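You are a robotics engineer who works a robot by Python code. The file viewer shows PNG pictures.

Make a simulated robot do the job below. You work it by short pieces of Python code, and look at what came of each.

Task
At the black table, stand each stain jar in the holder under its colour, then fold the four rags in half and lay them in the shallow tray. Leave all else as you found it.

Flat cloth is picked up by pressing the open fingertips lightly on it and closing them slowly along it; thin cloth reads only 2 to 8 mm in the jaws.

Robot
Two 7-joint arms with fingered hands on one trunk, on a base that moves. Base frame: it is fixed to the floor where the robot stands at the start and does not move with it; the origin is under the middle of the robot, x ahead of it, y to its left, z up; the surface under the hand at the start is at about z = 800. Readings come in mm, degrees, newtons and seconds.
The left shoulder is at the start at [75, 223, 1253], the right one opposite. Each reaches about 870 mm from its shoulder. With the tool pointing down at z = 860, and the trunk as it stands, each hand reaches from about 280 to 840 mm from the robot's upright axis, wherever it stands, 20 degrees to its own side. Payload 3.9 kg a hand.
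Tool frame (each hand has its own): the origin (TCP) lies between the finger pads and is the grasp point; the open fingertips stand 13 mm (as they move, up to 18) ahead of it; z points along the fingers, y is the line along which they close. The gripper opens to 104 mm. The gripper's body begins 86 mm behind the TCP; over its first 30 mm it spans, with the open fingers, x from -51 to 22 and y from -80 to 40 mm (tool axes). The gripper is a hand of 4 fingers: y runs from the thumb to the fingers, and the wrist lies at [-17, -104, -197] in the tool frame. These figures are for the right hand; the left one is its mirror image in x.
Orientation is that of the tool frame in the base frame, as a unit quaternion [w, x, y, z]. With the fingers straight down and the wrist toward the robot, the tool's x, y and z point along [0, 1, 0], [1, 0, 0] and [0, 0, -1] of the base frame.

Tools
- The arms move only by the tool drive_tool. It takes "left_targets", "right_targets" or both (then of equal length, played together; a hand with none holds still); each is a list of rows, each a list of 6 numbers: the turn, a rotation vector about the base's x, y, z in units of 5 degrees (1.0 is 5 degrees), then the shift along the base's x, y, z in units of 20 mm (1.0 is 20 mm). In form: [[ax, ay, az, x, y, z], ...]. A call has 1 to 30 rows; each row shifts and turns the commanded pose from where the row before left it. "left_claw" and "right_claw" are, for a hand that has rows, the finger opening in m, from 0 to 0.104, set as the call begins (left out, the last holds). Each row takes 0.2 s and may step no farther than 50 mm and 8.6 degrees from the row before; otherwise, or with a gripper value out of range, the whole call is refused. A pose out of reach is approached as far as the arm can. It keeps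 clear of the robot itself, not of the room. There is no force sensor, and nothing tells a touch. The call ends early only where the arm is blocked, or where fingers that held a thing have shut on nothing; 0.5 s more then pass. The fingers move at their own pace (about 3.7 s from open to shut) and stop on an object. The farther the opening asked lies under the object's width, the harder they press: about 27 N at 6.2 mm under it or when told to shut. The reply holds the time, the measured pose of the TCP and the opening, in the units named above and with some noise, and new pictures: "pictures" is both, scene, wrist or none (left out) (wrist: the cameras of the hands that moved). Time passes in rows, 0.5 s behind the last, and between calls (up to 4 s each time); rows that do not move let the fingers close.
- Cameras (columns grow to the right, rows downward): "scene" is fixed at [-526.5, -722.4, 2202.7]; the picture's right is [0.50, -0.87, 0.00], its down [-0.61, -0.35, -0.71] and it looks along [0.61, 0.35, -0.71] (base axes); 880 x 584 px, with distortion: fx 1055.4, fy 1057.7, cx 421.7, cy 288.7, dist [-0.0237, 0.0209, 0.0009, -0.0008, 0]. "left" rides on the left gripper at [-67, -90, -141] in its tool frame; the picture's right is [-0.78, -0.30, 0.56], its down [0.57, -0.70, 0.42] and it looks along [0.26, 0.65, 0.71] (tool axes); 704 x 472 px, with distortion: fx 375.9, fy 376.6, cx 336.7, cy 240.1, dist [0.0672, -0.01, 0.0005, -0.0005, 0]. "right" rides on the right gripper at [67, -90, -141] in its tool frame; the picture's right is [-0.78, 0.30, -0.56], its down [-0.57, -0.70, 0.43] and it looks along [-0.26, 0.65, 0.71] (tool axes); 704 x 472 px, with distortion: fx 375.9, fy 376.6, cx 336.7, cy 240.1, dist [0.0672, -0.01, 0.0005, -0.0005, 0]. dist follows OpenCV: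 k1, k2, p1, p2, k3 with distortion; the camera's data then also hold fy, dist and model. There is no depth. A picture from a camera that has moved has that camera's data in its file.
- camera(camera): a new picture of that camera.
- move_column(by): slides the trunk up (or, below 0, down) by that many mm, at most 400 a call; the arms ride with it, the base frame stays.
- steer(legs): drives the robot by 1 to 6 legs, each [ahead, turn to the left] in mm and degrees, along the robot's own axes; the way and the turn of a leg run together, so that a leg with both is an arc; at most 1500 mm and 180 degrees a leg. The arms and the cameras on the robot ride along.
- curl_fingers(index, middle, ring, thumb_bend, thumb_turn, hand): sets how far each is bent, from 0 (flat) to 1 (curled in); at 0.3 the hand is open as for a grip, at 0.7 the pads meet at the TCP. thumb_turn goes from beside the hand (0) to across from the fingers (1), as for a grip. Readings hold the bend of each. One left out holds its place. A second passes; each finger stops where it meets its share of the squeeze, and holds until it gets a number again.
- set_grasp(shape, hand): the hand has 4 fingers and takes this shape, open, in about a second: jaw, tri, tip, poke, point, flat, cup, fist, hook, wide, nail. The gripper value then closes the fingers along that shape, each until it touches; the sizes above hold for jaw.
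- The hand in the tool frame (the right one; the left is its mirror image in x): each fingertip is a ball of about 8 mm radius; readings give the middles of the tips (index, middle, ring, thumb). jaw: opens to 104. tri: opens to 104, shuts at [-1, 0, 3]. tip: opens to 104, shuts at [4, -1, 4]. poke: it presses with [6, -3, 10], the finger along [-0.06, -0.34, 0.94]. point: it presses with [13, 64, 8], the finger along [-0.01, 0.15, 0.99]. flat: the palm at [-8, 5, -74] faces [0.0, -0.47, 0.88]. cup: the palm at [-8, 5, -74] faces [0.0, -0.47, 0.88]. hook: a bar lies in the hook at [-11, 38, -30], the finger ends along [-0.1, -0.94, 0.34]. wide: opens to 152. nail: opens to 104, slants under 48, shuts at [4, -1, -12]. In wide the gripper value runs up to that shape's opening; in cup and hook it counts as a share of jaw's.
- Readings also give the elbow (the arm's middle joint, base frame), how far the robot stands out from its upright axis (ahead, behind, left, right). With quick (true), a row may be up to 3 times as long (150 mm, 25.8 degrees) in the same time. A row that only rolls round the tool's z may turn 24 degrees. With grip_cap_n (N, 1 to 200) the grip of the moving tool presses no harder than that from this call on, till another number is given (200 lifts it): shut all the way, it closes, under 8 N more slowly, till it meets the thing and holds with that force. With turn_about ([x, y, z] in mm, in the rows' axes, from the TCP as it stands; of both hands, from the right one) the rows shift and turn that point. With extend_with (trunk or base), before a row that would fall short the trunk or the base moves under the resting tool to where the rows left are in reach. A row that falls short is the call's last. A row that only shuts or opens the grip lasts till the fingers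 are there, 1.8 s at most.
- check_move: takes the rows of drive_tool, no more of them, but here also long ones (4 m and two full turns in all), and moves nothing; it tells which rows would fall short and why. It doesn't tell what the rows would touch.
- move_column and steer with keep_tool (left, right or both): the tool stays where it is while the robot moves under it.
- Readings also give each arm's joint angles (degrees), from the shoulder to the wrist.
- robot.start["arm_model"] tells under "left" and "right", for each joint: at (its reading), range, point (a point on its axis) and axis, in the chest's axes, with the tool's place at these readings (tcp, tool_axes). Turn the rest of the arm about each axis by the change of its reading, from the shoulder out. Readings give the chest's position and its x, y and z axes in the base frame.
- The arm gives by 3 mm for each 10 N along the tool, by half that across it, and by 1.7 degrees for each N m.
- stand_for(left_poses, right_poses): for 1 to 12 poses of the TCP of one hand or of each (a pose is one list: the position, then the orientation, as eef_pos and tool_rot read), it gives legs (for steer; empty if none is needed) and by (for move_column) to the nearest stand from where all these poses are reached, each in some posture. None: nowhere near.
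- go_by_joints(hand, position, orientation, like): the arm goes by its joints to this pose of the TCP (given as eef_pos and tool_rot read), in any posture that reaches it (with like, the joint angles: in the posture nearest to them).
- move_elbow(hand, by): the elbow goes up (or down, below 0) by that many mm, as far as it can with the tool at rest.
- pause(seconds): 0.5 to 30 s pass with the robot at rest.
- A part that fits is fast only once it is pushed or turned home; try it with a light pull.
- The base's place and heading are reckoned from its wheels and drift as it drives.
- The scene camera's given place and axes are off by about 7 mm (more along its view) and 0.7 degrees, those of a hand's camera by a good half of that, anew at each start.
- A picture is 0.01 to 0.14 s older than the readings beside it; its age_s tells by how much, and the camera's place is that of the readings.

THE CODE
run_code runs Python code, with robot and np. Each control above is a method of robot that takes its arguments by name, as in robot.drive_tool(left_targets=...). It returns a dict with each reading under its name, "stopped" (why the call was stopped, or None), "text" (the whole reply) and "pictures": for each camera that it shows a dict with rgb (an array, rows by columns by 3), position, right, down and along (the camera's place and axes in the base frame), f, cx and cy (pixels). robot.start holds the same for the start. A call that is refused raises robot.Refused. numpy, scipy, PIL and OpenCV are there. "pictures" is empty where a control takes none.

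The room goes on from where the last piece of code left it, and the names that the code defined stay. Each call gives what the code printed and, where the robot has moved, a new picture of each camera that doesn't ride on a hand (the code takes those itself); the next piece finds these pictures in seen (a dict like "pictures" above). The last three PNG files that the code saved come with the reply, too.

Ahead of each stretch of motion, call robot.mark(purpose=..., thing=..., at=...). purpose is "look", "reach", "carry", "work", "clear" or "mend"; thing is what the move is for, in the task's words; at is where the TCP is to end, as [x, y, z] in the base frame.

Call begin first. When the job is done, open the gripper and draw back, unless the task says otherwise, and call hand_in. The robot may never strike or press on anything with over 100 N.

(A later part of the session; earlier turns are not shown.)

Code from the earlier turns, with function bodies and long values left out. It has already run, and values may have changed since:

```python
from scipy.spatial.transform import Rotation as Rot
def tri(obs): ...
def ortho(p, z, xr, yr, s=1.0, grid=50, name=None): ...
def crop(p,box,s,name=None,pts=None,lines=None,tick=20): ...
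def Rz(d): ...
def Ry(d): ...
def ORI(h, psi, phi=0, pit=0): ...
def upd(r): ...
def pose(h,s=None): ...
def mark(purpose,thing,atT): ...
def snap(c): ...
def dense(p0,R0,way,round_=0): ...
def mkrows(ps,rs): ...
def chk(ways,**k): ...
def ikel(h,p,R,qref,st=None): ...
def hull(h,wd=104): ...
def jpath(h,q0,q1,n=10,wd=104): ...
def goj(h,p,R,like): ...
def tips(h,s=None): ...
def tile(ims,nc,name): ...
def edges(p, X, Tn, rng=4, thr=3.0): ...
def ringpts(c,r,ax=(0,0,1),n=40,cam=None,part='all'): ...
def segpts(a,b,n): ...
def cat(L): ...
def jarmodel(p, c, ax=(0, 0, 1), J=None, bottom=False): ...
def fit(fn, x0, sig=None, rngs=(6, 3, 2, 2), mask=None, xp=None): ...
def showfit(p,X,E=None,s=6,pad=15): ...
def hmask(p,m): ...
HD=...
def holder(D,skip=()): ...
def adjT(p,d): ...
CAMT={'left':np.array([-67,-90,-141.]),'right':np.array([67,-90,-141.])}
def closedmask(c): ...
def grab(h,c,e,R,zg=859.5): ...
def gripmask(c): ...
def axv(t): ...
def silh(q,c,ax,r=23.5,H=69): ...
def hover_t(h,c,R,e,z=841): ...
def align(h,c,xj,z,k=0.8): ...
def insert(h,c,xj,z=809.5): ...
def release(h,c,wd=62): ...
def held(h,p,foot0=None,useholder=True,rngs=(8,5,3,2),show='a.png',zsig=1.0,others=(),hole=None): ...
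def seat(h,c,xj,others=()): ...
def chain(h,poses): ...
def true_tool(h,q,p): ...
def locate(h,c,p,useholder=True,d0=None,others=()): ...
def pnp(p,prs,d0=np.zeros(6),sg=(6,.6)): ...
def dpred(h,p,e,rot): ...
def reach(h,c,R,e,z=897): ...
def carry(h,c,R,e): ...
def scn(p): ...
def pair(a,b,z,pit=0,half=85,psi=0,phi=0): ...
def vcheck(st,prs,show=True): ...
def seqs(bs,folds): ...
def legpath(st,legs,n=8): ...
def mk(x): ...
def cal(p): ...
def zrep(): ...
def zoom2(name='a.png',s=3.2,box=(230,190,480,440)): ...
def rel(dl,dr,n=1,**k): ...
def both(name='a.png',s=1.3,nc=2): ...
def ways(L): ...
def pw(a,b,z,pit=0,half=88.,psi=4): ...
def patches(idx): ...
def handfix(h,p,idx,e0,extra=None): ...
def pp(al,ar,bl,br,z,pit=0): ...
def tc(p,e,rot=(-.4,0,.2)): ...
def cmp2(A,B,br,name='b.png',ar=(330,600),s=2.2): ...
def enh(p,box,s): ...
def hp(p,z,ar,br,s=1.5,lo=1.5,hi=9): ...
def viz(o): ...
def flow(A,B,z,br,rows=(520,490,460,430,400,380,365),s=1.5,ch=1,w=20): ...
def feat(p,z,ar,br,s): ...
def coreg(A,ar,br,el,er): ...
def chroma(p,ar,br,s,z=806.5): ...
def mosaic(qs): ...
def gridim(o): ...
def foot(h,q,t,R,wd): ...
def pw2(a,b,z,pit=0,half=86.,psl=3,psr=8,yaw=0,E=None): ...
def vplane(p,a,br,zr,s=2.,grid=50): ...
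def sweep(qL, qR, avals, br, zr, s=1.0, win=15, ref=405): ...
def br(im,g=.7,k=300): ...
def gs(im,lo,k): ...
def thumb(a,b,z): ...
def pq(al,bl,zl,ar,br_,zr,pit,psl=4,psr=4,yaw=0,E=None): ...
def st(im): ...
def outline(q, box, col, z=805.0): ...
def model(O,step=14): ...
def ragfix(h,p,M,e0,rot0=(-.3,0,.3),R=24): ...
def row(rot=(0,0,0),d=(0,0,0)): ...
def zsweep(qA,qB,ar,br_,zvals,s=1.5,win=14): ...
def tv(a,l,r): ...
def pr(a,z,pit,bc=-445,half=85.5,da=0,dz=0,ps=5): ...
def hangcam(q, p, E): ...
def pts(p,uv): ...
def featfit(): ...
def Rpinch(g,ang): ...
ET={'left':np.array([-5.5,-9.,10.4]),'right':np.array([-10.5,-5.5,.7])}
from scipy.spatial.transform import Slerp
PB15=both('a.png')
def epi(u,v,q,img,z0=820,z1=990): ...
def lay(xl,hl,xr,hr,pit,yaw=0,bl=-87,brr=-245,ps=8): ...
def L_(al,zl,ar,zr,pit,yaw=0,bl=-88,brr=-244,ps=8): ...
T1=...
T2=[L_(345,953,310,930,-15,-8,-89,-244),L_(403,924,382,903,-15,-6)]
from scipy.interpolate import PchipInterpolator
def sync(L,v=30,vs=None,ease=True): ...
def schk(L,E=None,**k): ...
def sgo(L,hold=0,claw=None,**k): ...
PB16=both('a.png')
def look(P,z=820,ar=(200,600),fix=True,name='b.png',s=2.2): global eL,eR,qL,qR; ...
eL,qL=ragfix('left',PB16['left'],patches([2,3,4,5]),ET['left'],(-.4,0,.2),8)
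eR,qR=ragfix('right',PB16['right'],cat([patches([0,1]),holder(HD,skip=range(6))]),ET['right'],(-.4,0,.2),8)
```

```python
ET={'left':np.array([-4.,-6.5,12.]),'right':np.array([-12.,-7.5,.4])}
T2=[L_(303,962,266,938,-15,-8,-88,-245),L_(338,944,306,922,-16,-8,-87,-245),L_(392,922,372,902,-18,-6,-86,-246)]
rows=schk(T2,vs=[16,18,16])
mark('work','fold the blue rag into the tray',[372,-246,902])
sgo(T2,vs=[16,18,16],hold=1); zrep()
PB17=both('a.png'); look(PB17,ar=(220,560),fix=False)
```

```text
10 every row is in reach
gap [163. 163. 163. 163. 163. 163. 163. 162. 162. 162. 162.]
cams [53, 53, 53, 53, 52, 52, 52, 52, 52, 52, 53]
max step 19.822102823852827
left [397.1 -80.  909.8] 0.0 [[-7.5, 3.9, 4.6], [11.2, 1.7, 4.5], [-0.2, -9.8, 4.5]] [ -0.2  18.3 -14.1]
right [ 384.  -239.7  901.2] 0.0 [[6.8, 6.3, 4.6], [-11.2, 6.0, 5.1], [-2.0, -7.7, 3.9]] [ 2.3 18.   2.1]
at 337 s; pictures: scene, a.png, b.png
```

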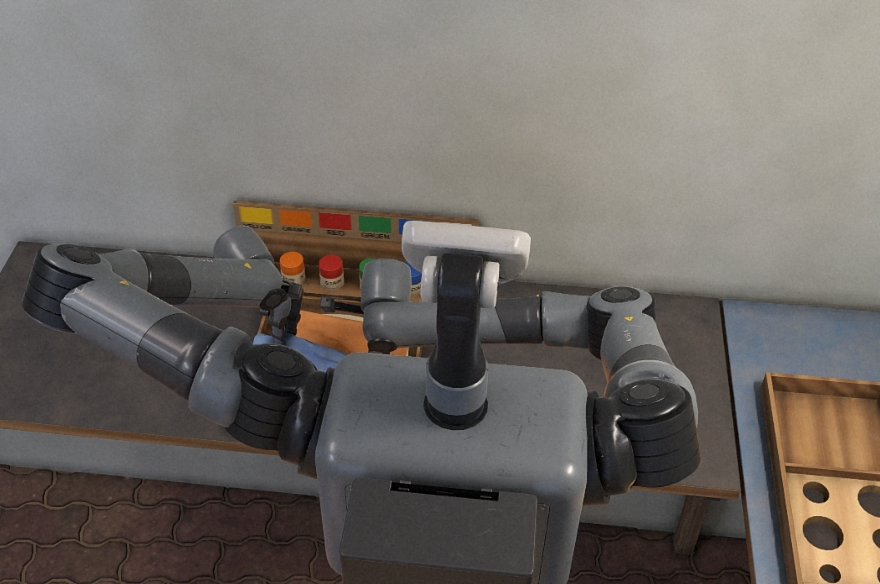

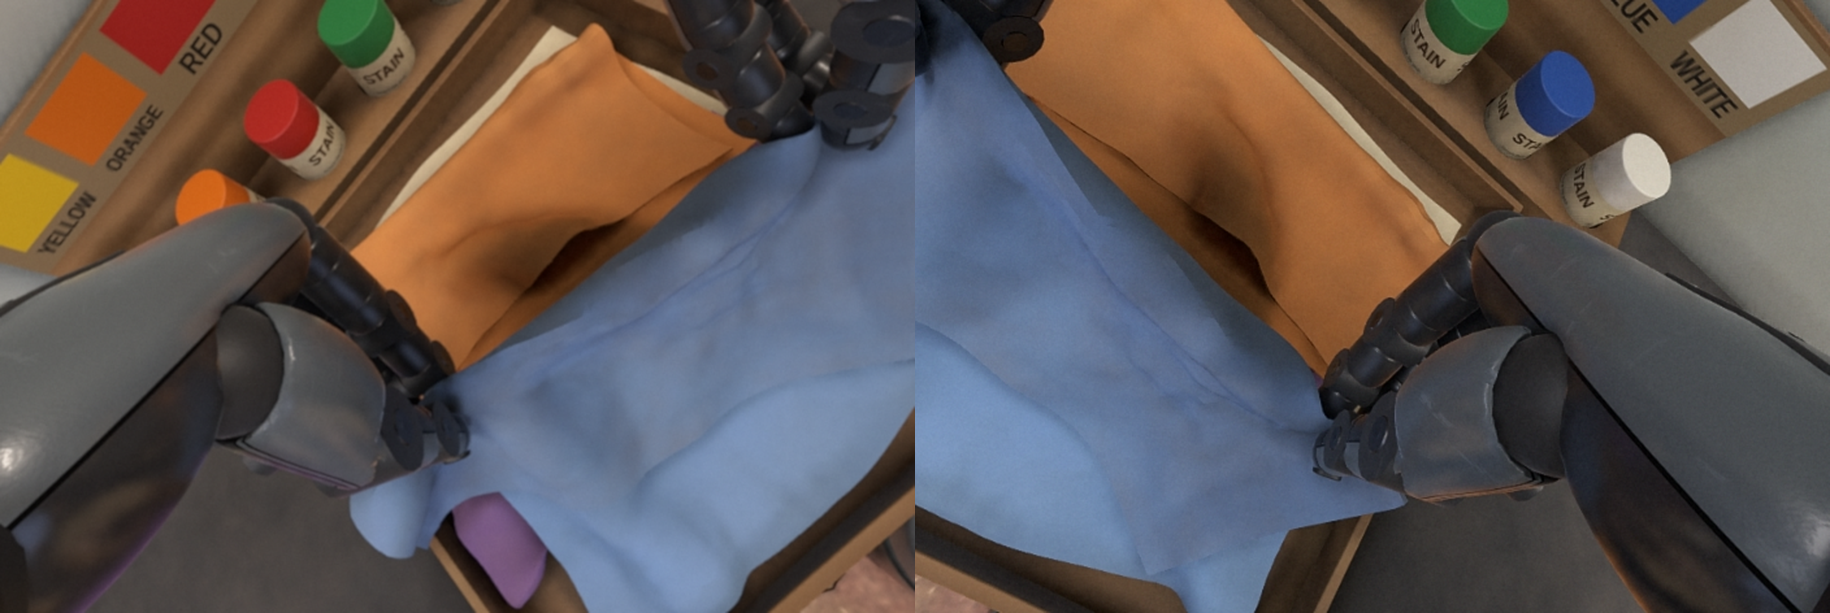

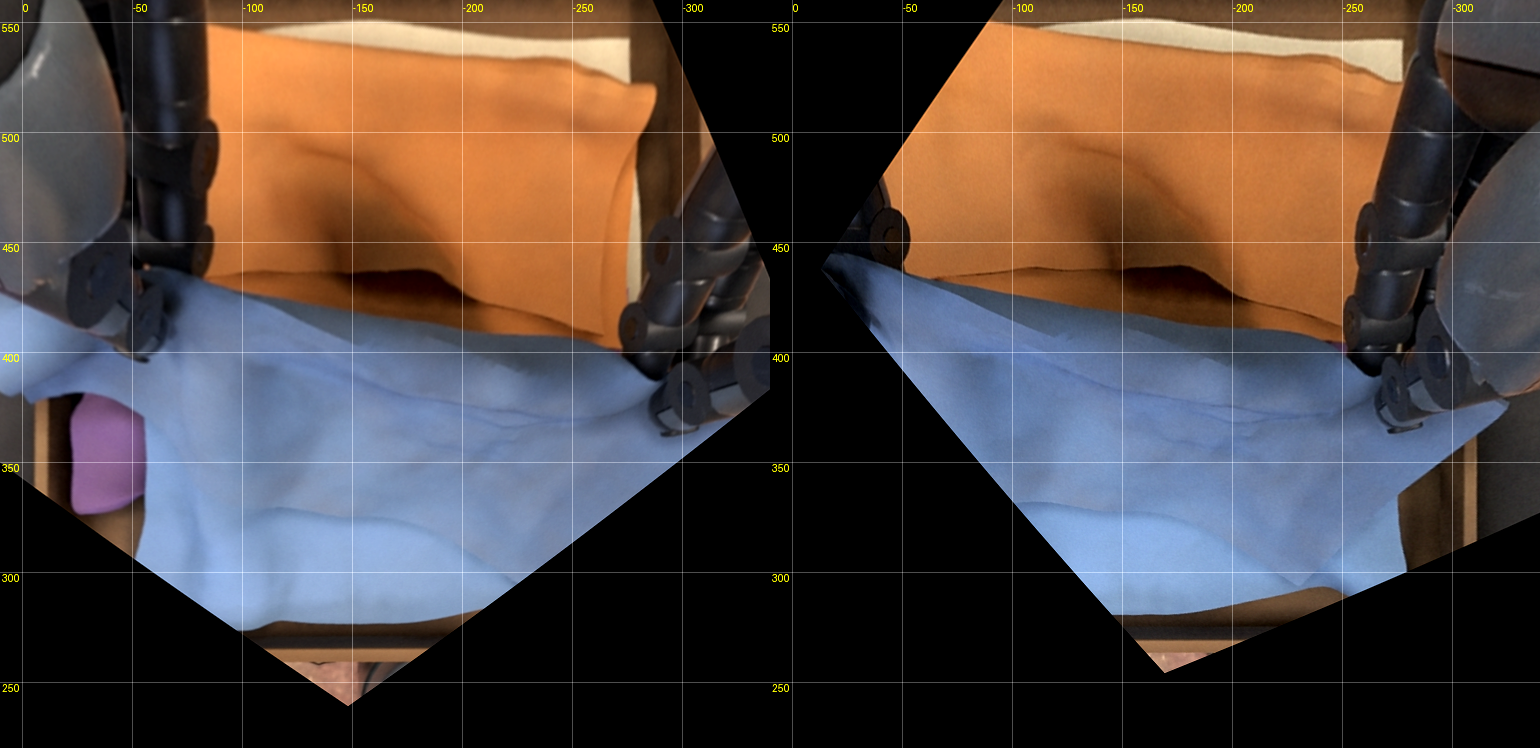

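```python
def L2(l,r,pl_,pr2,yl,yr,phl=0,phr=0):
    return {'left':(np.array(l,float)-ET['left'],Rz(yl)@Ry(-pl_)@ORI('left',0,phl)),'right':(np.array(r,float)-ET['right'],Rz(yr)@Ry(-pr2)@ORI('right',0,phr))}
print(pose('left')[0]+ET['left'],pose('right')[0]+ET['right'])
SA=L2((408,-85,919),(380,-246,902),-18,-18,-12,3)
SB=L2((338,-85,902),(340,-246,926),-22,-22,8,20)
rows=schk([SA,L2((378,-85,915),(362,-246,916),-20,-20,-2,12),SB],vs=[14,18,18])
```

```text
[393.1 -86.5 921.8] [ 372.  -247.2  901.6]
7 every row is in reach
gap [163. 164. 164. 163. 162. 162. 162. 163.]
cams [54, 48, 40, 41, 43, 47, 52, 55]
max step 16.95174334329353
at 337 s; pictures: scene
```

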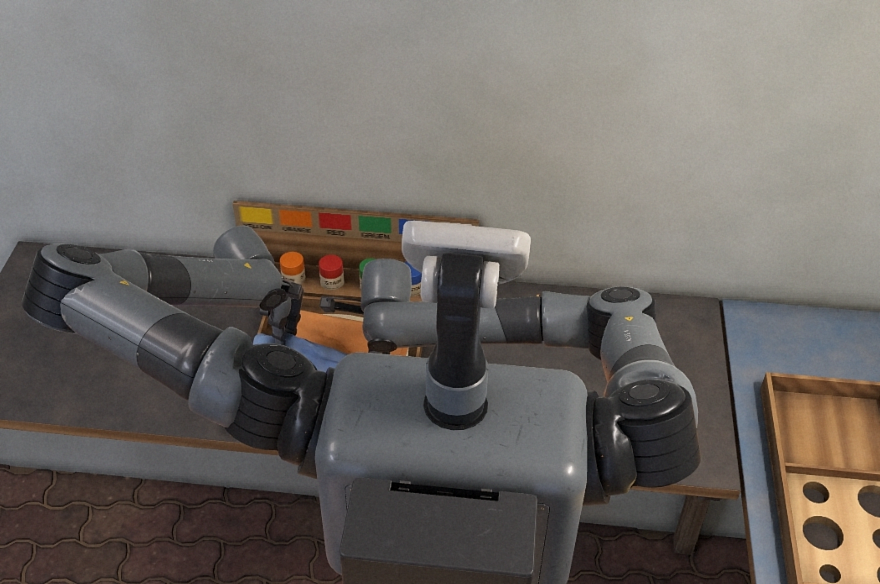

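```python
SA=L2((408,-85,919),(380,-246,902),-18,-18,-14,3)
SB=L2((338,-85,902),(340,-246,926),-22,-22,8,23)
Ls=[SA,L2((378,-85,915),(362,-246,916),-20,-20,-5,14),SB]
rows=schk(Ls,vs=[12,16,16])
mark('work','fold the blue rag into the tray',[340,-246,926])
sgo(Ls,vs=[12,16,16],hold=1); zrep()
PB18=both('a.png'); look(PB18,ar=(200,520),fix=False)
```

```text
8 every row is in reach
gap [163. 164. 164. 163. 162. 162. 162. 162. 163.]
cams [54, 50, 42, 42, 44, 47, 50, 55, 58]
max step 15.133853006566591
left [341.8 -78.  890.3] 0.0 [[-7.5, 3.9, 4.6], [11.9, 0.8, 3.7], [-0.6, -8.7, 4.3]] [-1.9 21.9  8.4]
right [ 351.4 -238.7  925.2] 0.0 [[7.1, 7.3, 4.8], [-11.2, 6.0, 5.1], [-2.0, -7.7, 3.9]] [-4.4 21.7 22.9]
at 339 s; pictures: scene, a.png, b.png
```

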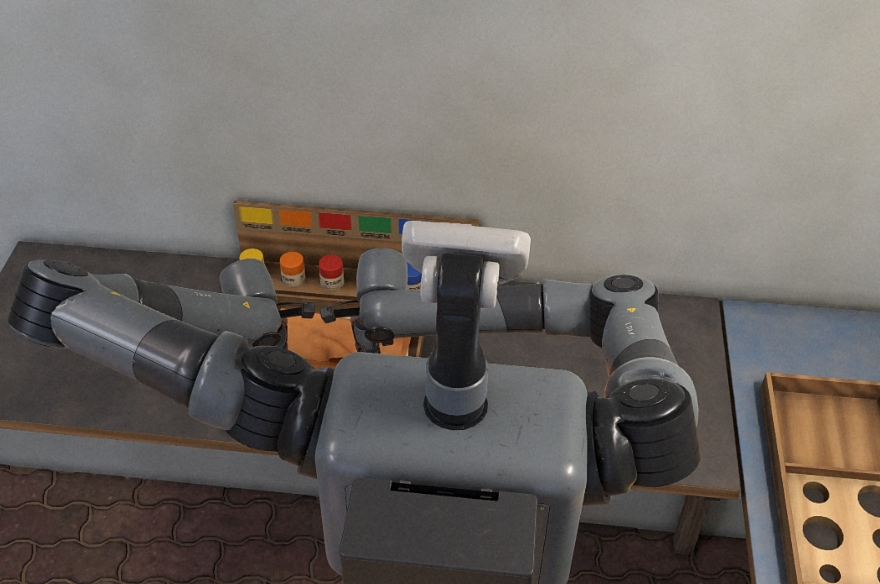

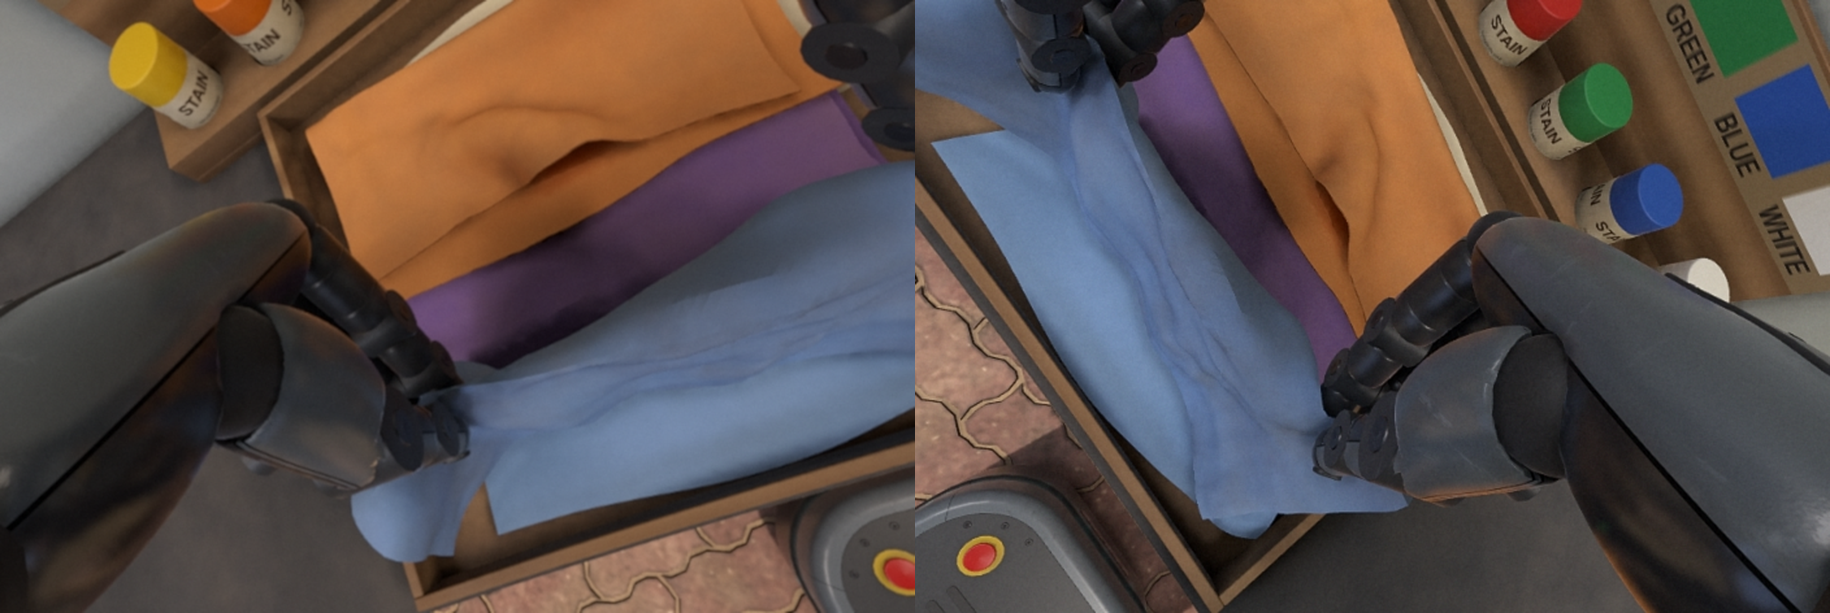

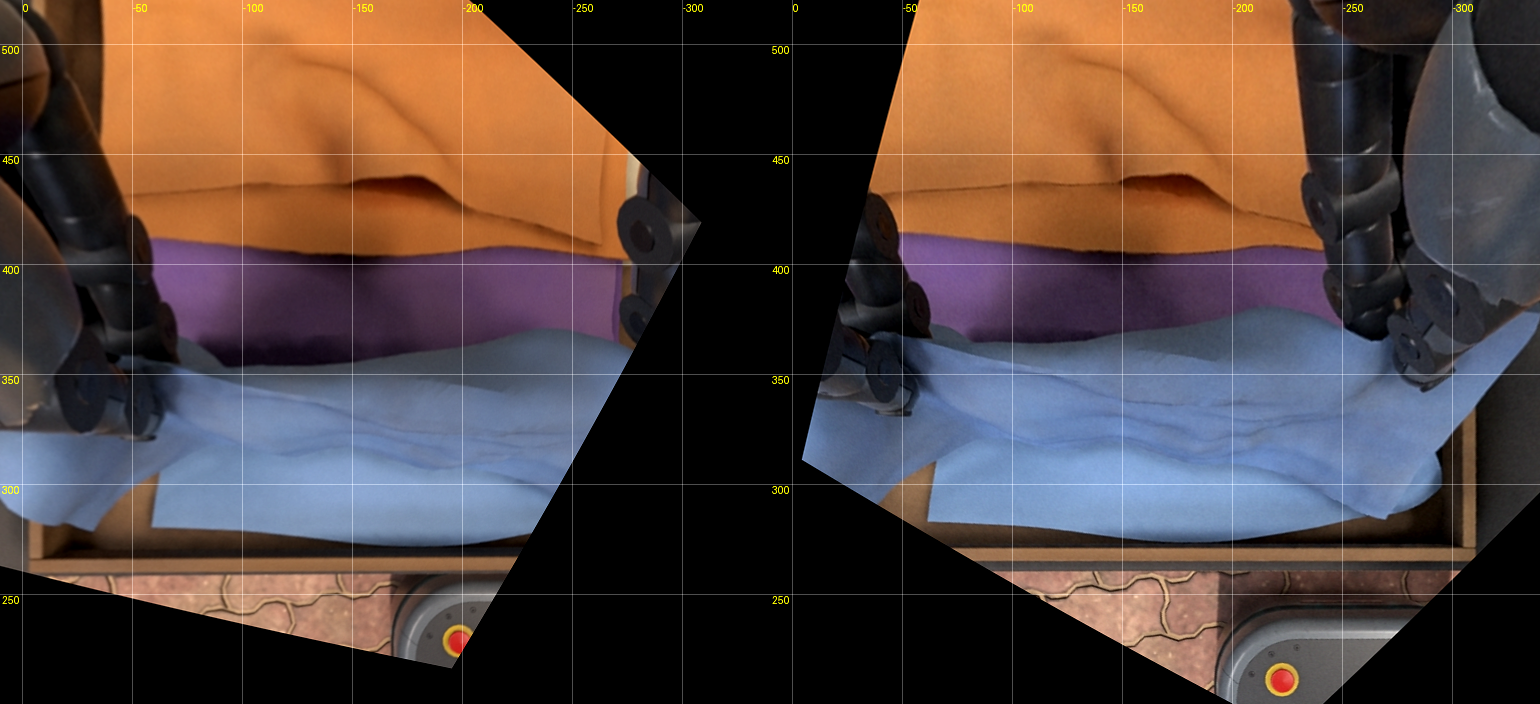

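```python
tile([gs(crop(PB18['left'],(260,200,704,472),2.3),40,1.9),gs(crop(PB18['right'],(0,80,400,440),2.3),40,1.9)],2,'a.png')
print(qL['position'],qR['position'])
print(tri([(qL,382,410),(qR,13.5,110)]))
```

```text
[ 317.  -155.8 1067. ] [ 291.4 -192.2 1086. ]
(array([282.6, -59.7, 818.8]), [1.8, 1.8])
at 339 s; pictures: none, as the robot has not moved
```

```python
tile([gs(crop(PB18['left'],(260,200,704,472),2.2),40,1.9),gs(crop(PB18['right'],(0,80,400,440),2.2),40,1.9)],2,'a.png')
```

```text
at 339 s; pictures: a.png
```

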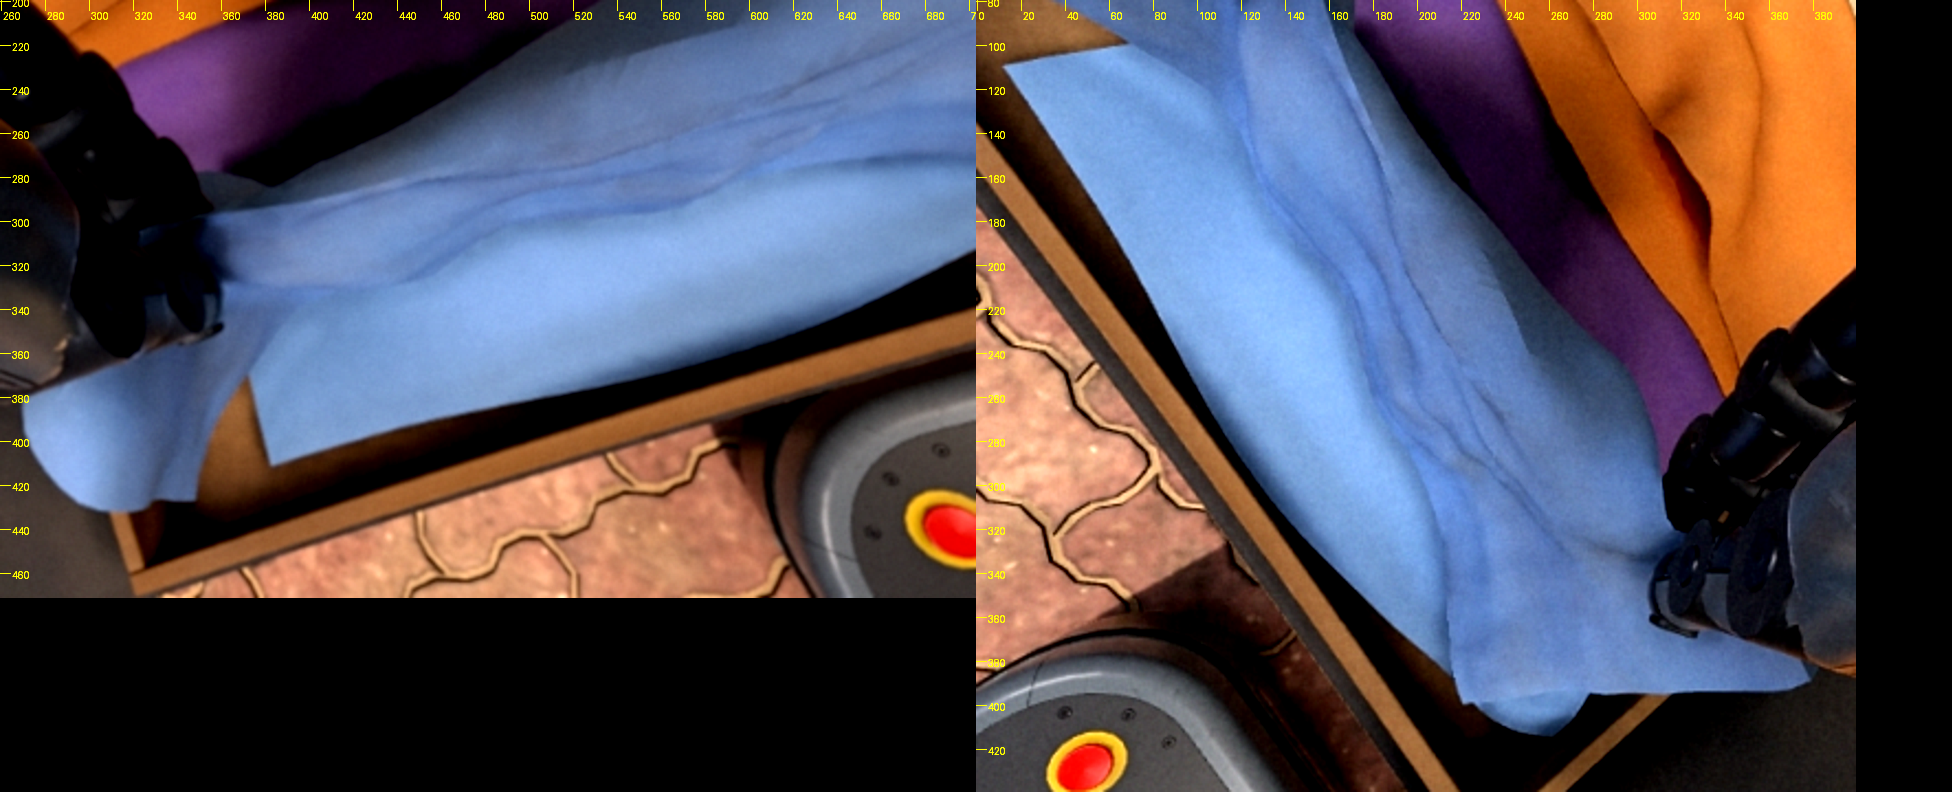

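```python
SC=L2((317,-86,907),(340,-245,926),-24,-22,11,24)
SD=L2((333,-86,881),(370,-243,917),-22,-22,9,22)
SE=L2((355,-85,860),(397,-241,890),-20,-20,6,19)
Ls=[SC,SD,SE]
rows=schk(Ls,vs=[12,14,14])
mark('work','fold the blue rag into the tray',[397,-241,890])
sgo(Ls,vs=[12,14,14],hold=1); zrep()
PB19=both('a.png'); look(PB19,ar=(220,520),fix=False)
```

```text
8 every row is in reach
gap [163. 162. 162. 162. 164. 166. 166. 165. 164.]
cams [59, 54, 50, 50, 56, 61, 62, 60, 58]
max step 16.376569704277262
left [359.  -78.5 848.5] 0.0 [[-7.5, 3.9, 4.6], [11.9, 0.8, 3.7], [-0.6, -8.7, 4.3]] [-0.7 20.1  5.8]
right [ 409.3 -233.5  889.4] 0.0 [[7.1, 7.3, 4.8], [-11.2, 6.0, 5.1], [-2.0, -7.7, 3.9]] [-3.4 19.9 18.9]
at 341 s; pictures: scene, a.png, b.png
```

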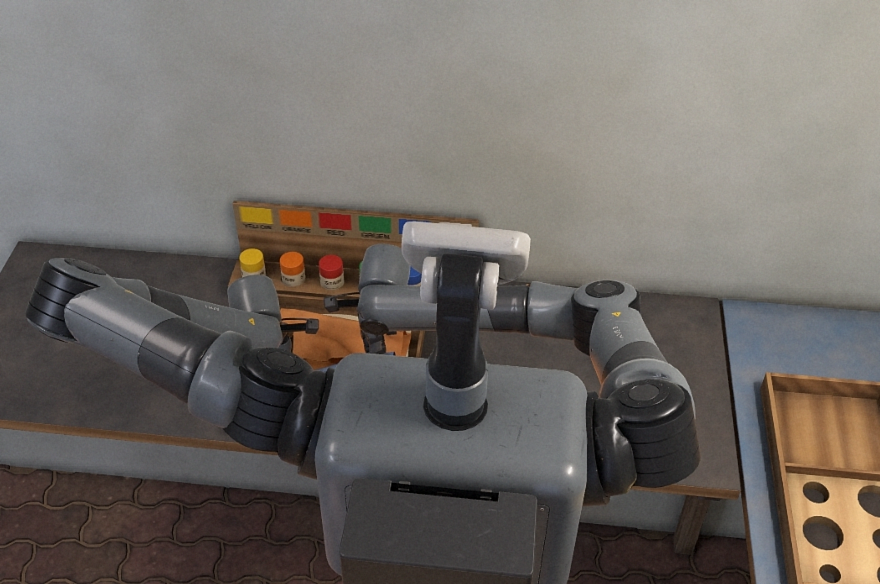

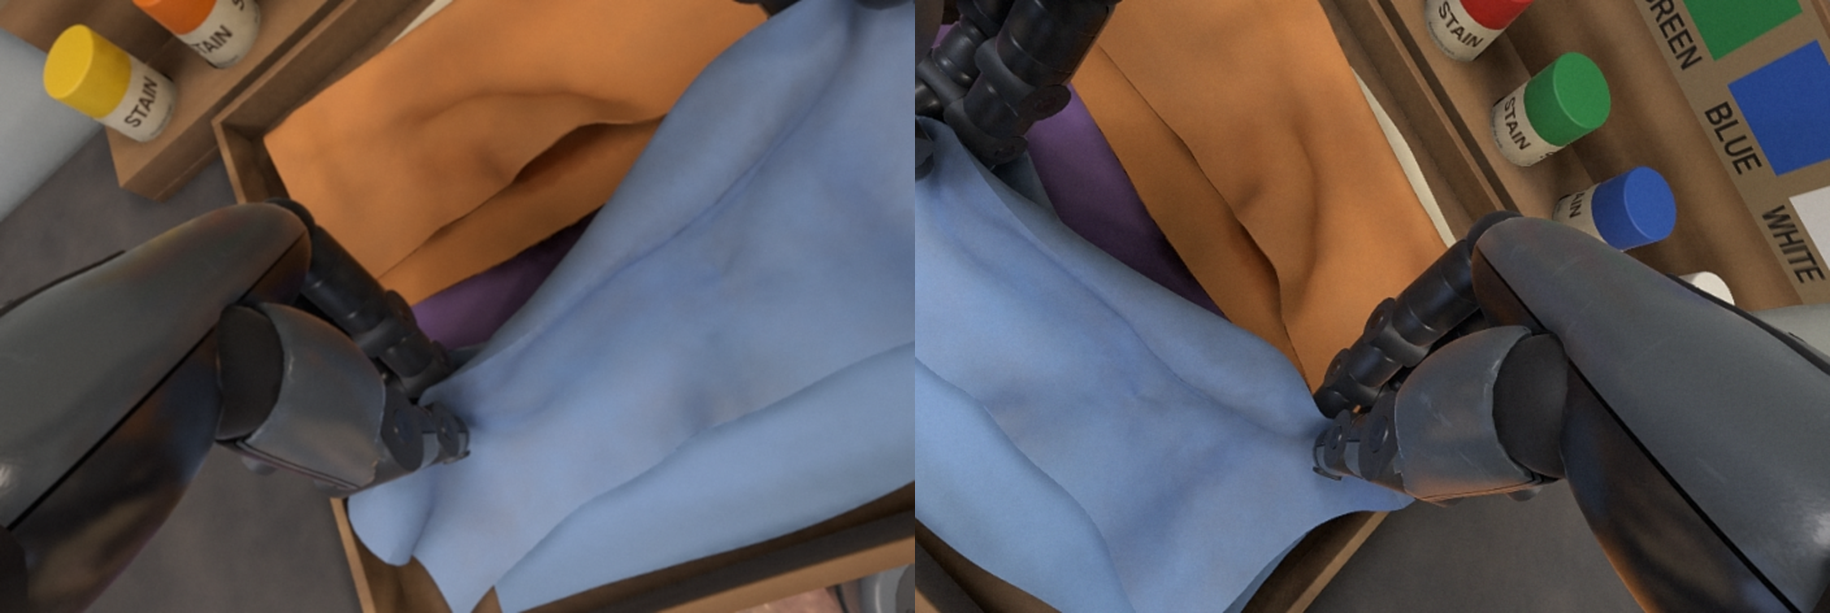

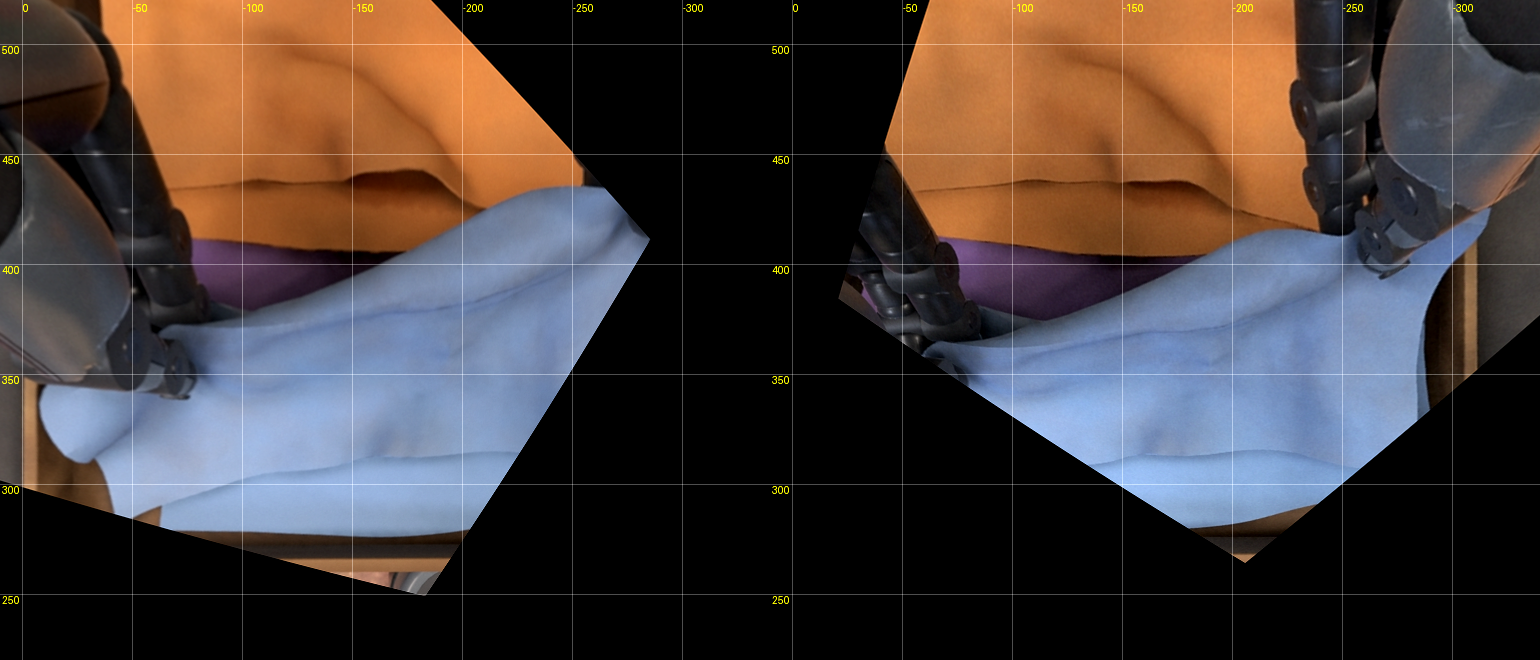

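```python
SF=L2((379,-85,843),(417,-242,847),-24,-14,-14,6)
Ls=[SF]
rows=schk(Ls,vs=[12])
mark('carry','blue rag',[417,-242,847])
sgo(Ls,vs=[12],hold=1); zrep()
PB20=both('a.png'); look(PB20,ar=(250,520),fix=False,z=825)
```

```text
6 every row is in reach
gap [164. 164. 163. 162. 162. 162. 162.]
cams [57, 55, 52, 49, 47, 46, 45]
max step 9.425547570970057
left [383.3 -79.  830.6] 0.0 [[-7.5, 3.9, 4.6], [11.9, 0.8, 3.7], [-0.6, -8.7, 4.3]] [  2.7  23.4 -13.9]
right [ 429.3 -234.4  846.3] 0.0 [[7.1, 7.3, 4.8], [-11.2, 6.0, 5.1], [-2.0, -7.7, 3.9]] [-1.  13.8  5.7]
at 343 s; pictures: scene, a.png, b.png
```

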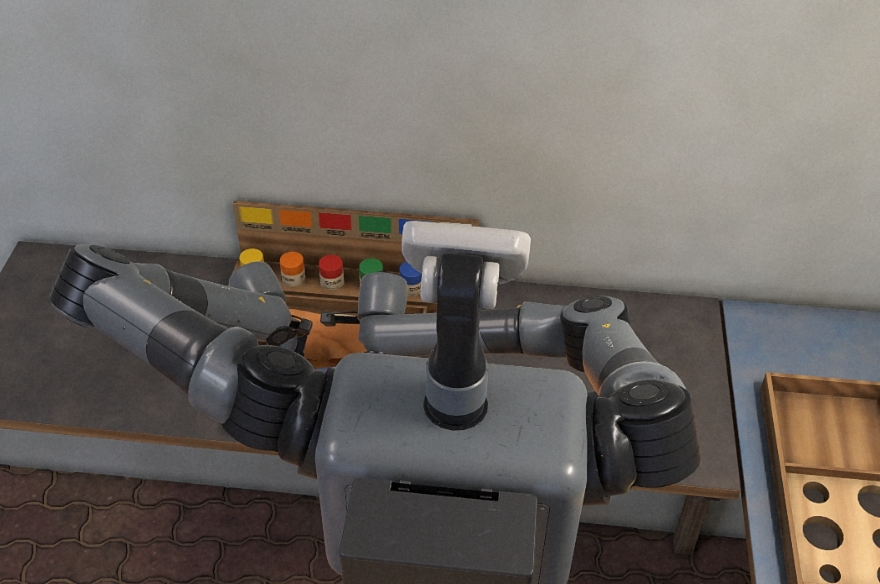

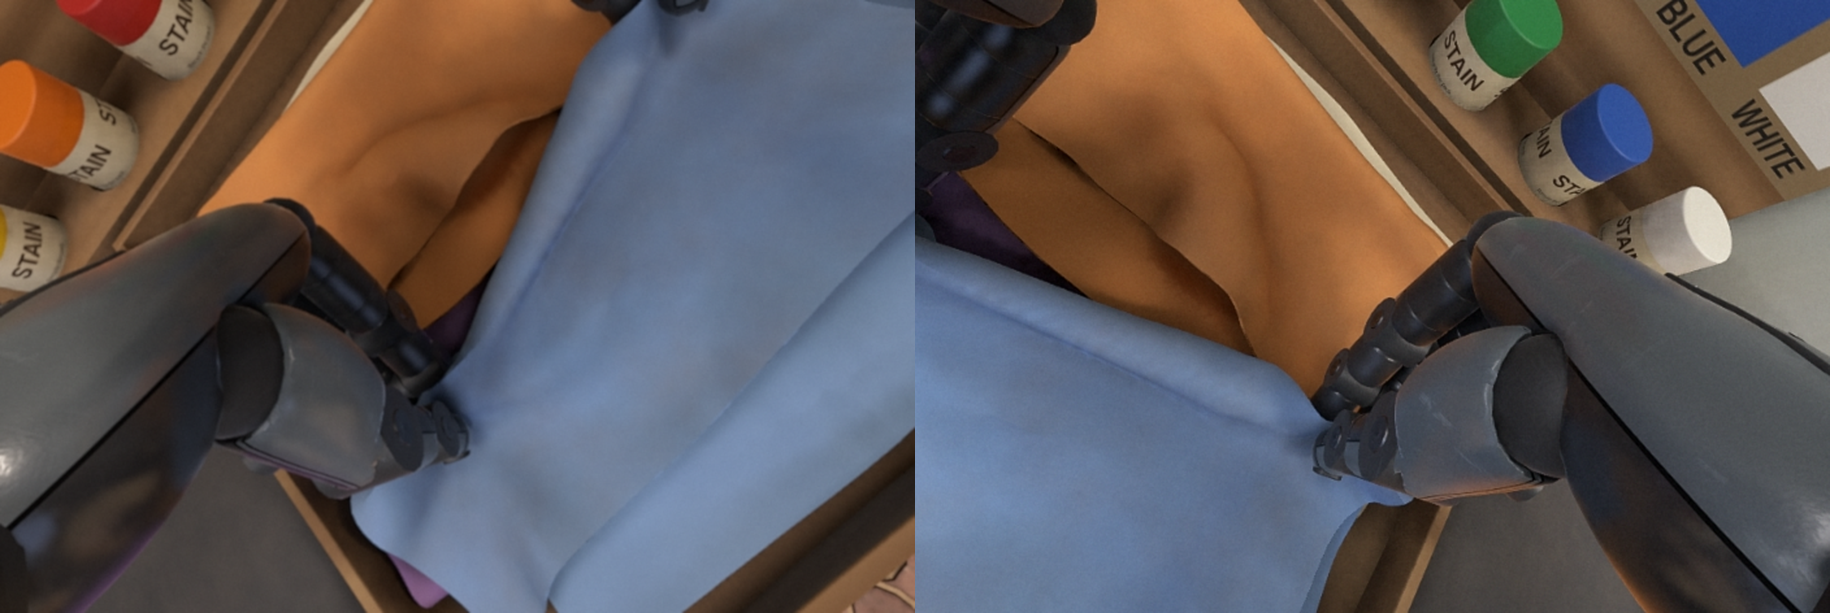

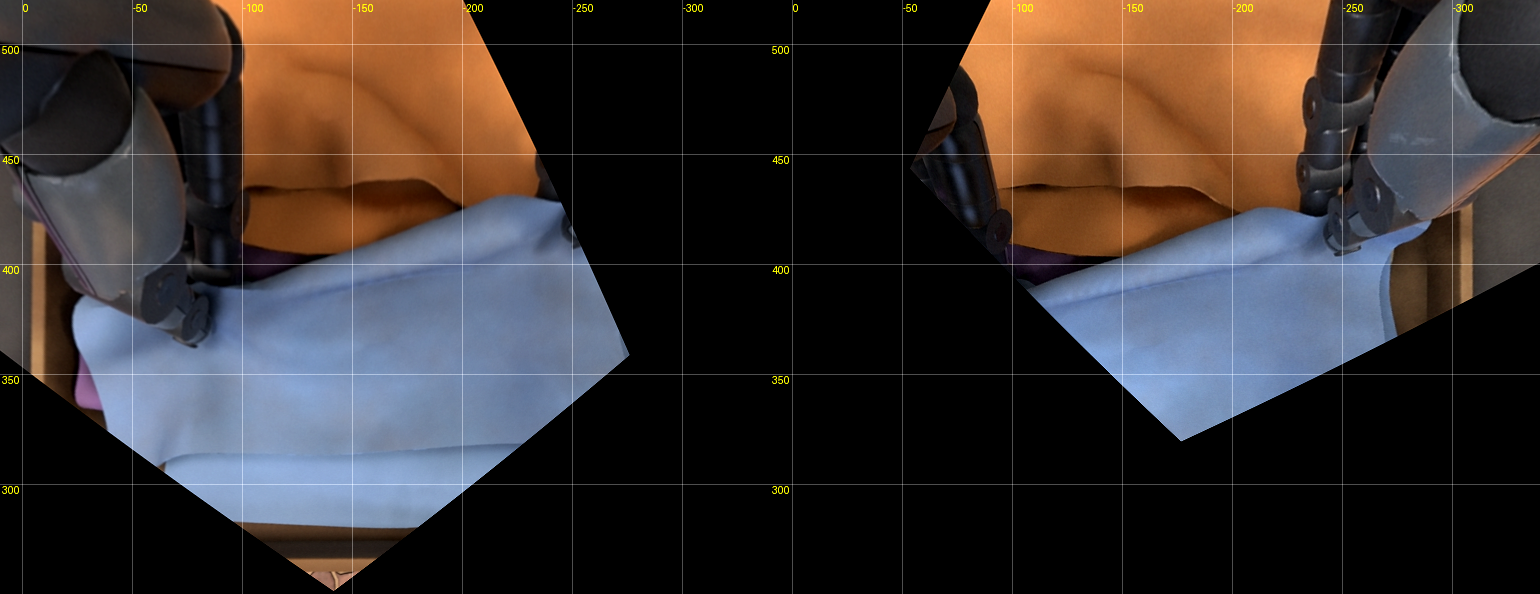

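```python
Ls=[L2((358,-87,880),(388,-245,900),-24,-19,-6,12),L2((335,-91,898),(347,-249,928),-24,-23,3,19),L2((308,-95,901),(310,-253,933),-24,-24,8,22)]
rows=schk(Ls,vs=[20,18,14])
mark('mend','blue rag, lay the top half even',[310,-253,933])
sgo(Ls,vs=[20,18,14],hold=1); zrep()
PB21=both('a.png'); look(PB21,ar=(200,480),fix=False,z=818)
```

```text
10 every row is in reach
gap [161. 161. 162. 162. 162. 162. 161. 161. 161. 161. 161.]
cams [46, 46, 47, 48, 49, 50, 52, 55, 57, 59, 60]
max step 19.983251489585825
left [311.6 -87.7 889.6] 0.0 [[-7.5, 3.9, 4.6], [11.9, 0.8, 3.7], [-0.6, -8.7, 4.3]] [-1.5 24.3  7.7]
right [ 321.4 -245.6  932.9] 0.0 [[7.1, 7.3, 4.8], [-11.2, 6.0, 5.1], [-2.0, -7.7, 3.9]] [-4.6 23.8 21.4]
at 345 s; pictures: scene, a.png, b.png
```

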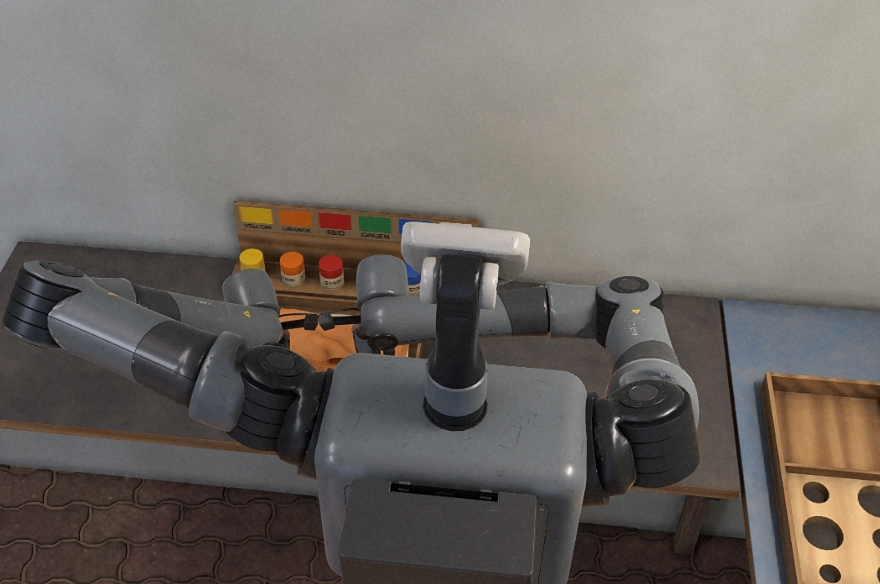

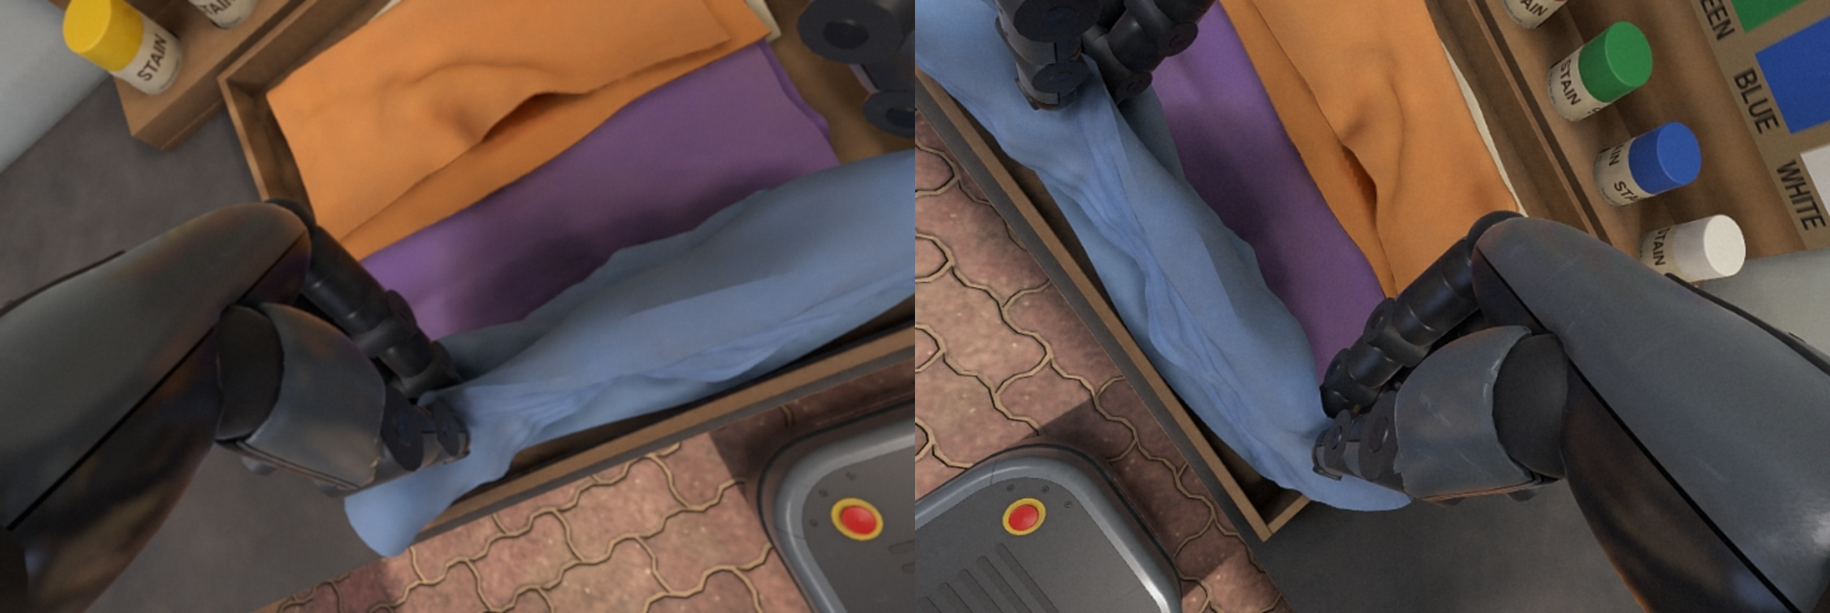

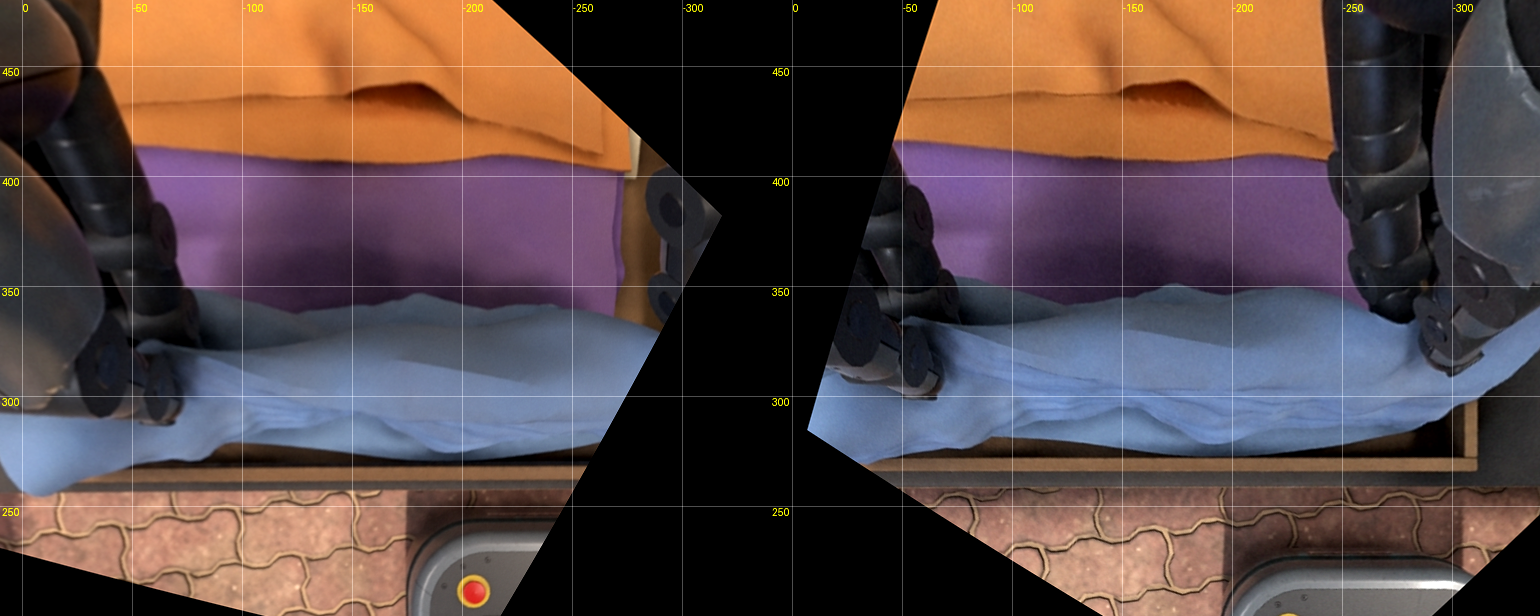

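```python
tile([gs(crop(PB21['left'],(255,230,560,472),3.0),40,2.0),gs(crop(PB21['right'],(120,200,400,440),3.0),40,2.0)],2,'a.png')
print(qL['position'],qR['position'])
```

```text
[ 293.  -164.8 1066.9] [ 268.5 -195.3 1094.6]
at 345 s; pictures: a.png
```

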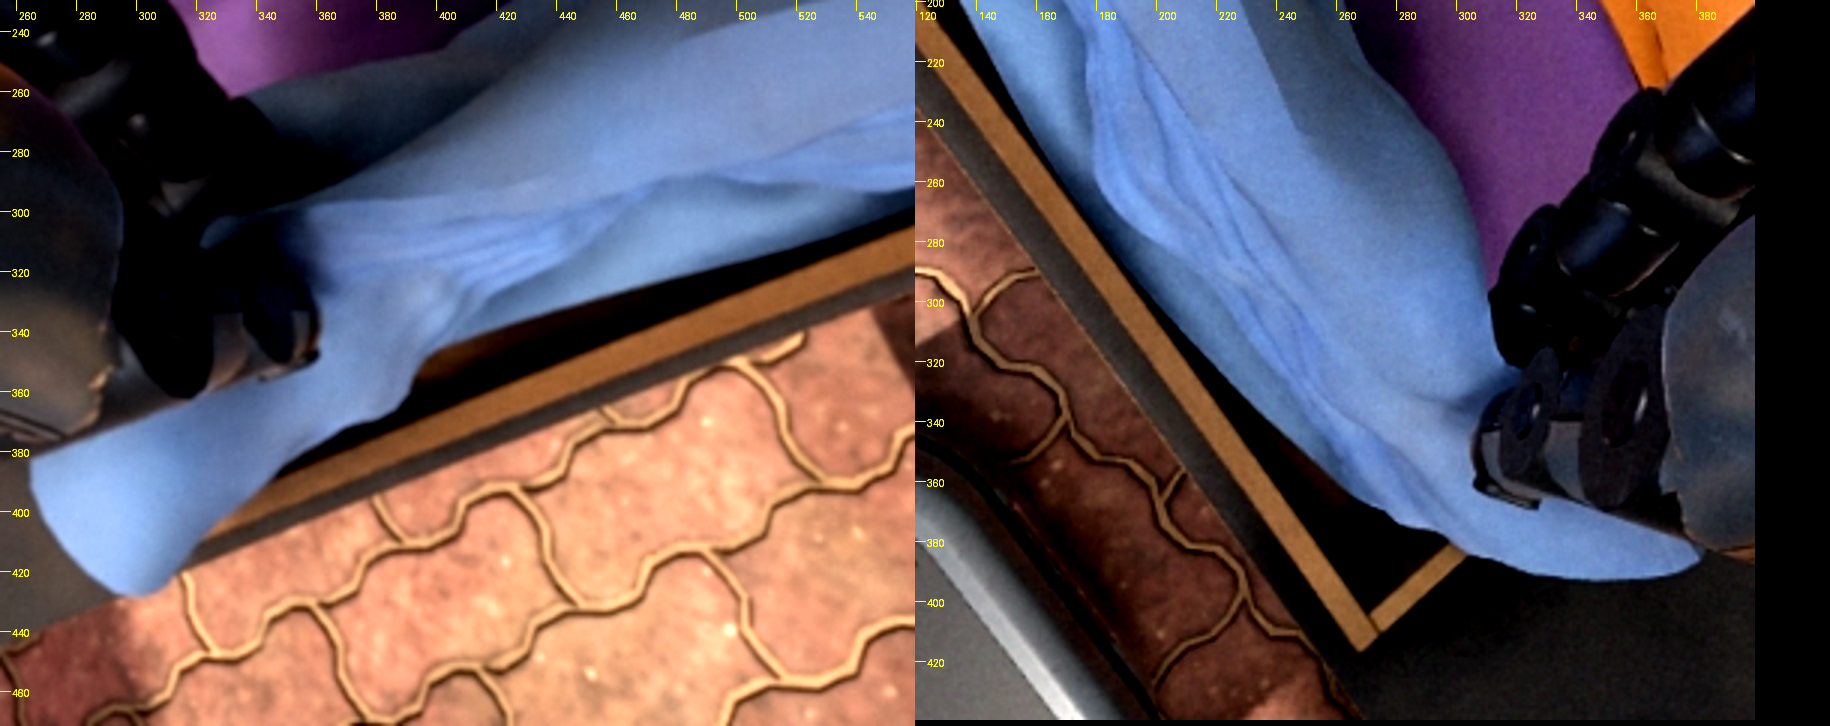

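```python
Ls=[L2((306,-95,918),(306,-252,947),-24,-24,8,22)]
mark('mend','blue rag, lay the top half even',[306,-252,947])
sgo(Ls,vs=[10],hold=1,ease=False); zrep()
PB22=both('a.png'); look(PB22,ar=(200,480),fix=False,z=818)
```

```text
left [310.2 -89.1 905.8] 0.0 [[-7.5, 3.9, 4.6], [11.9, 0.8, 3.7], [-0.6, -8.7, 4.3]] [-1.6 23.9  8.2]
right [ 318.6 -244.6  946.9] 0.0 [[7.1, 7.3, 4.8], [-11.2, 6.0, 5.1], [-2.0, -7.7, 3.9]] [-4.7 23.8 21.7]
at 346 s; pictures: scene, a.png, b.png
```

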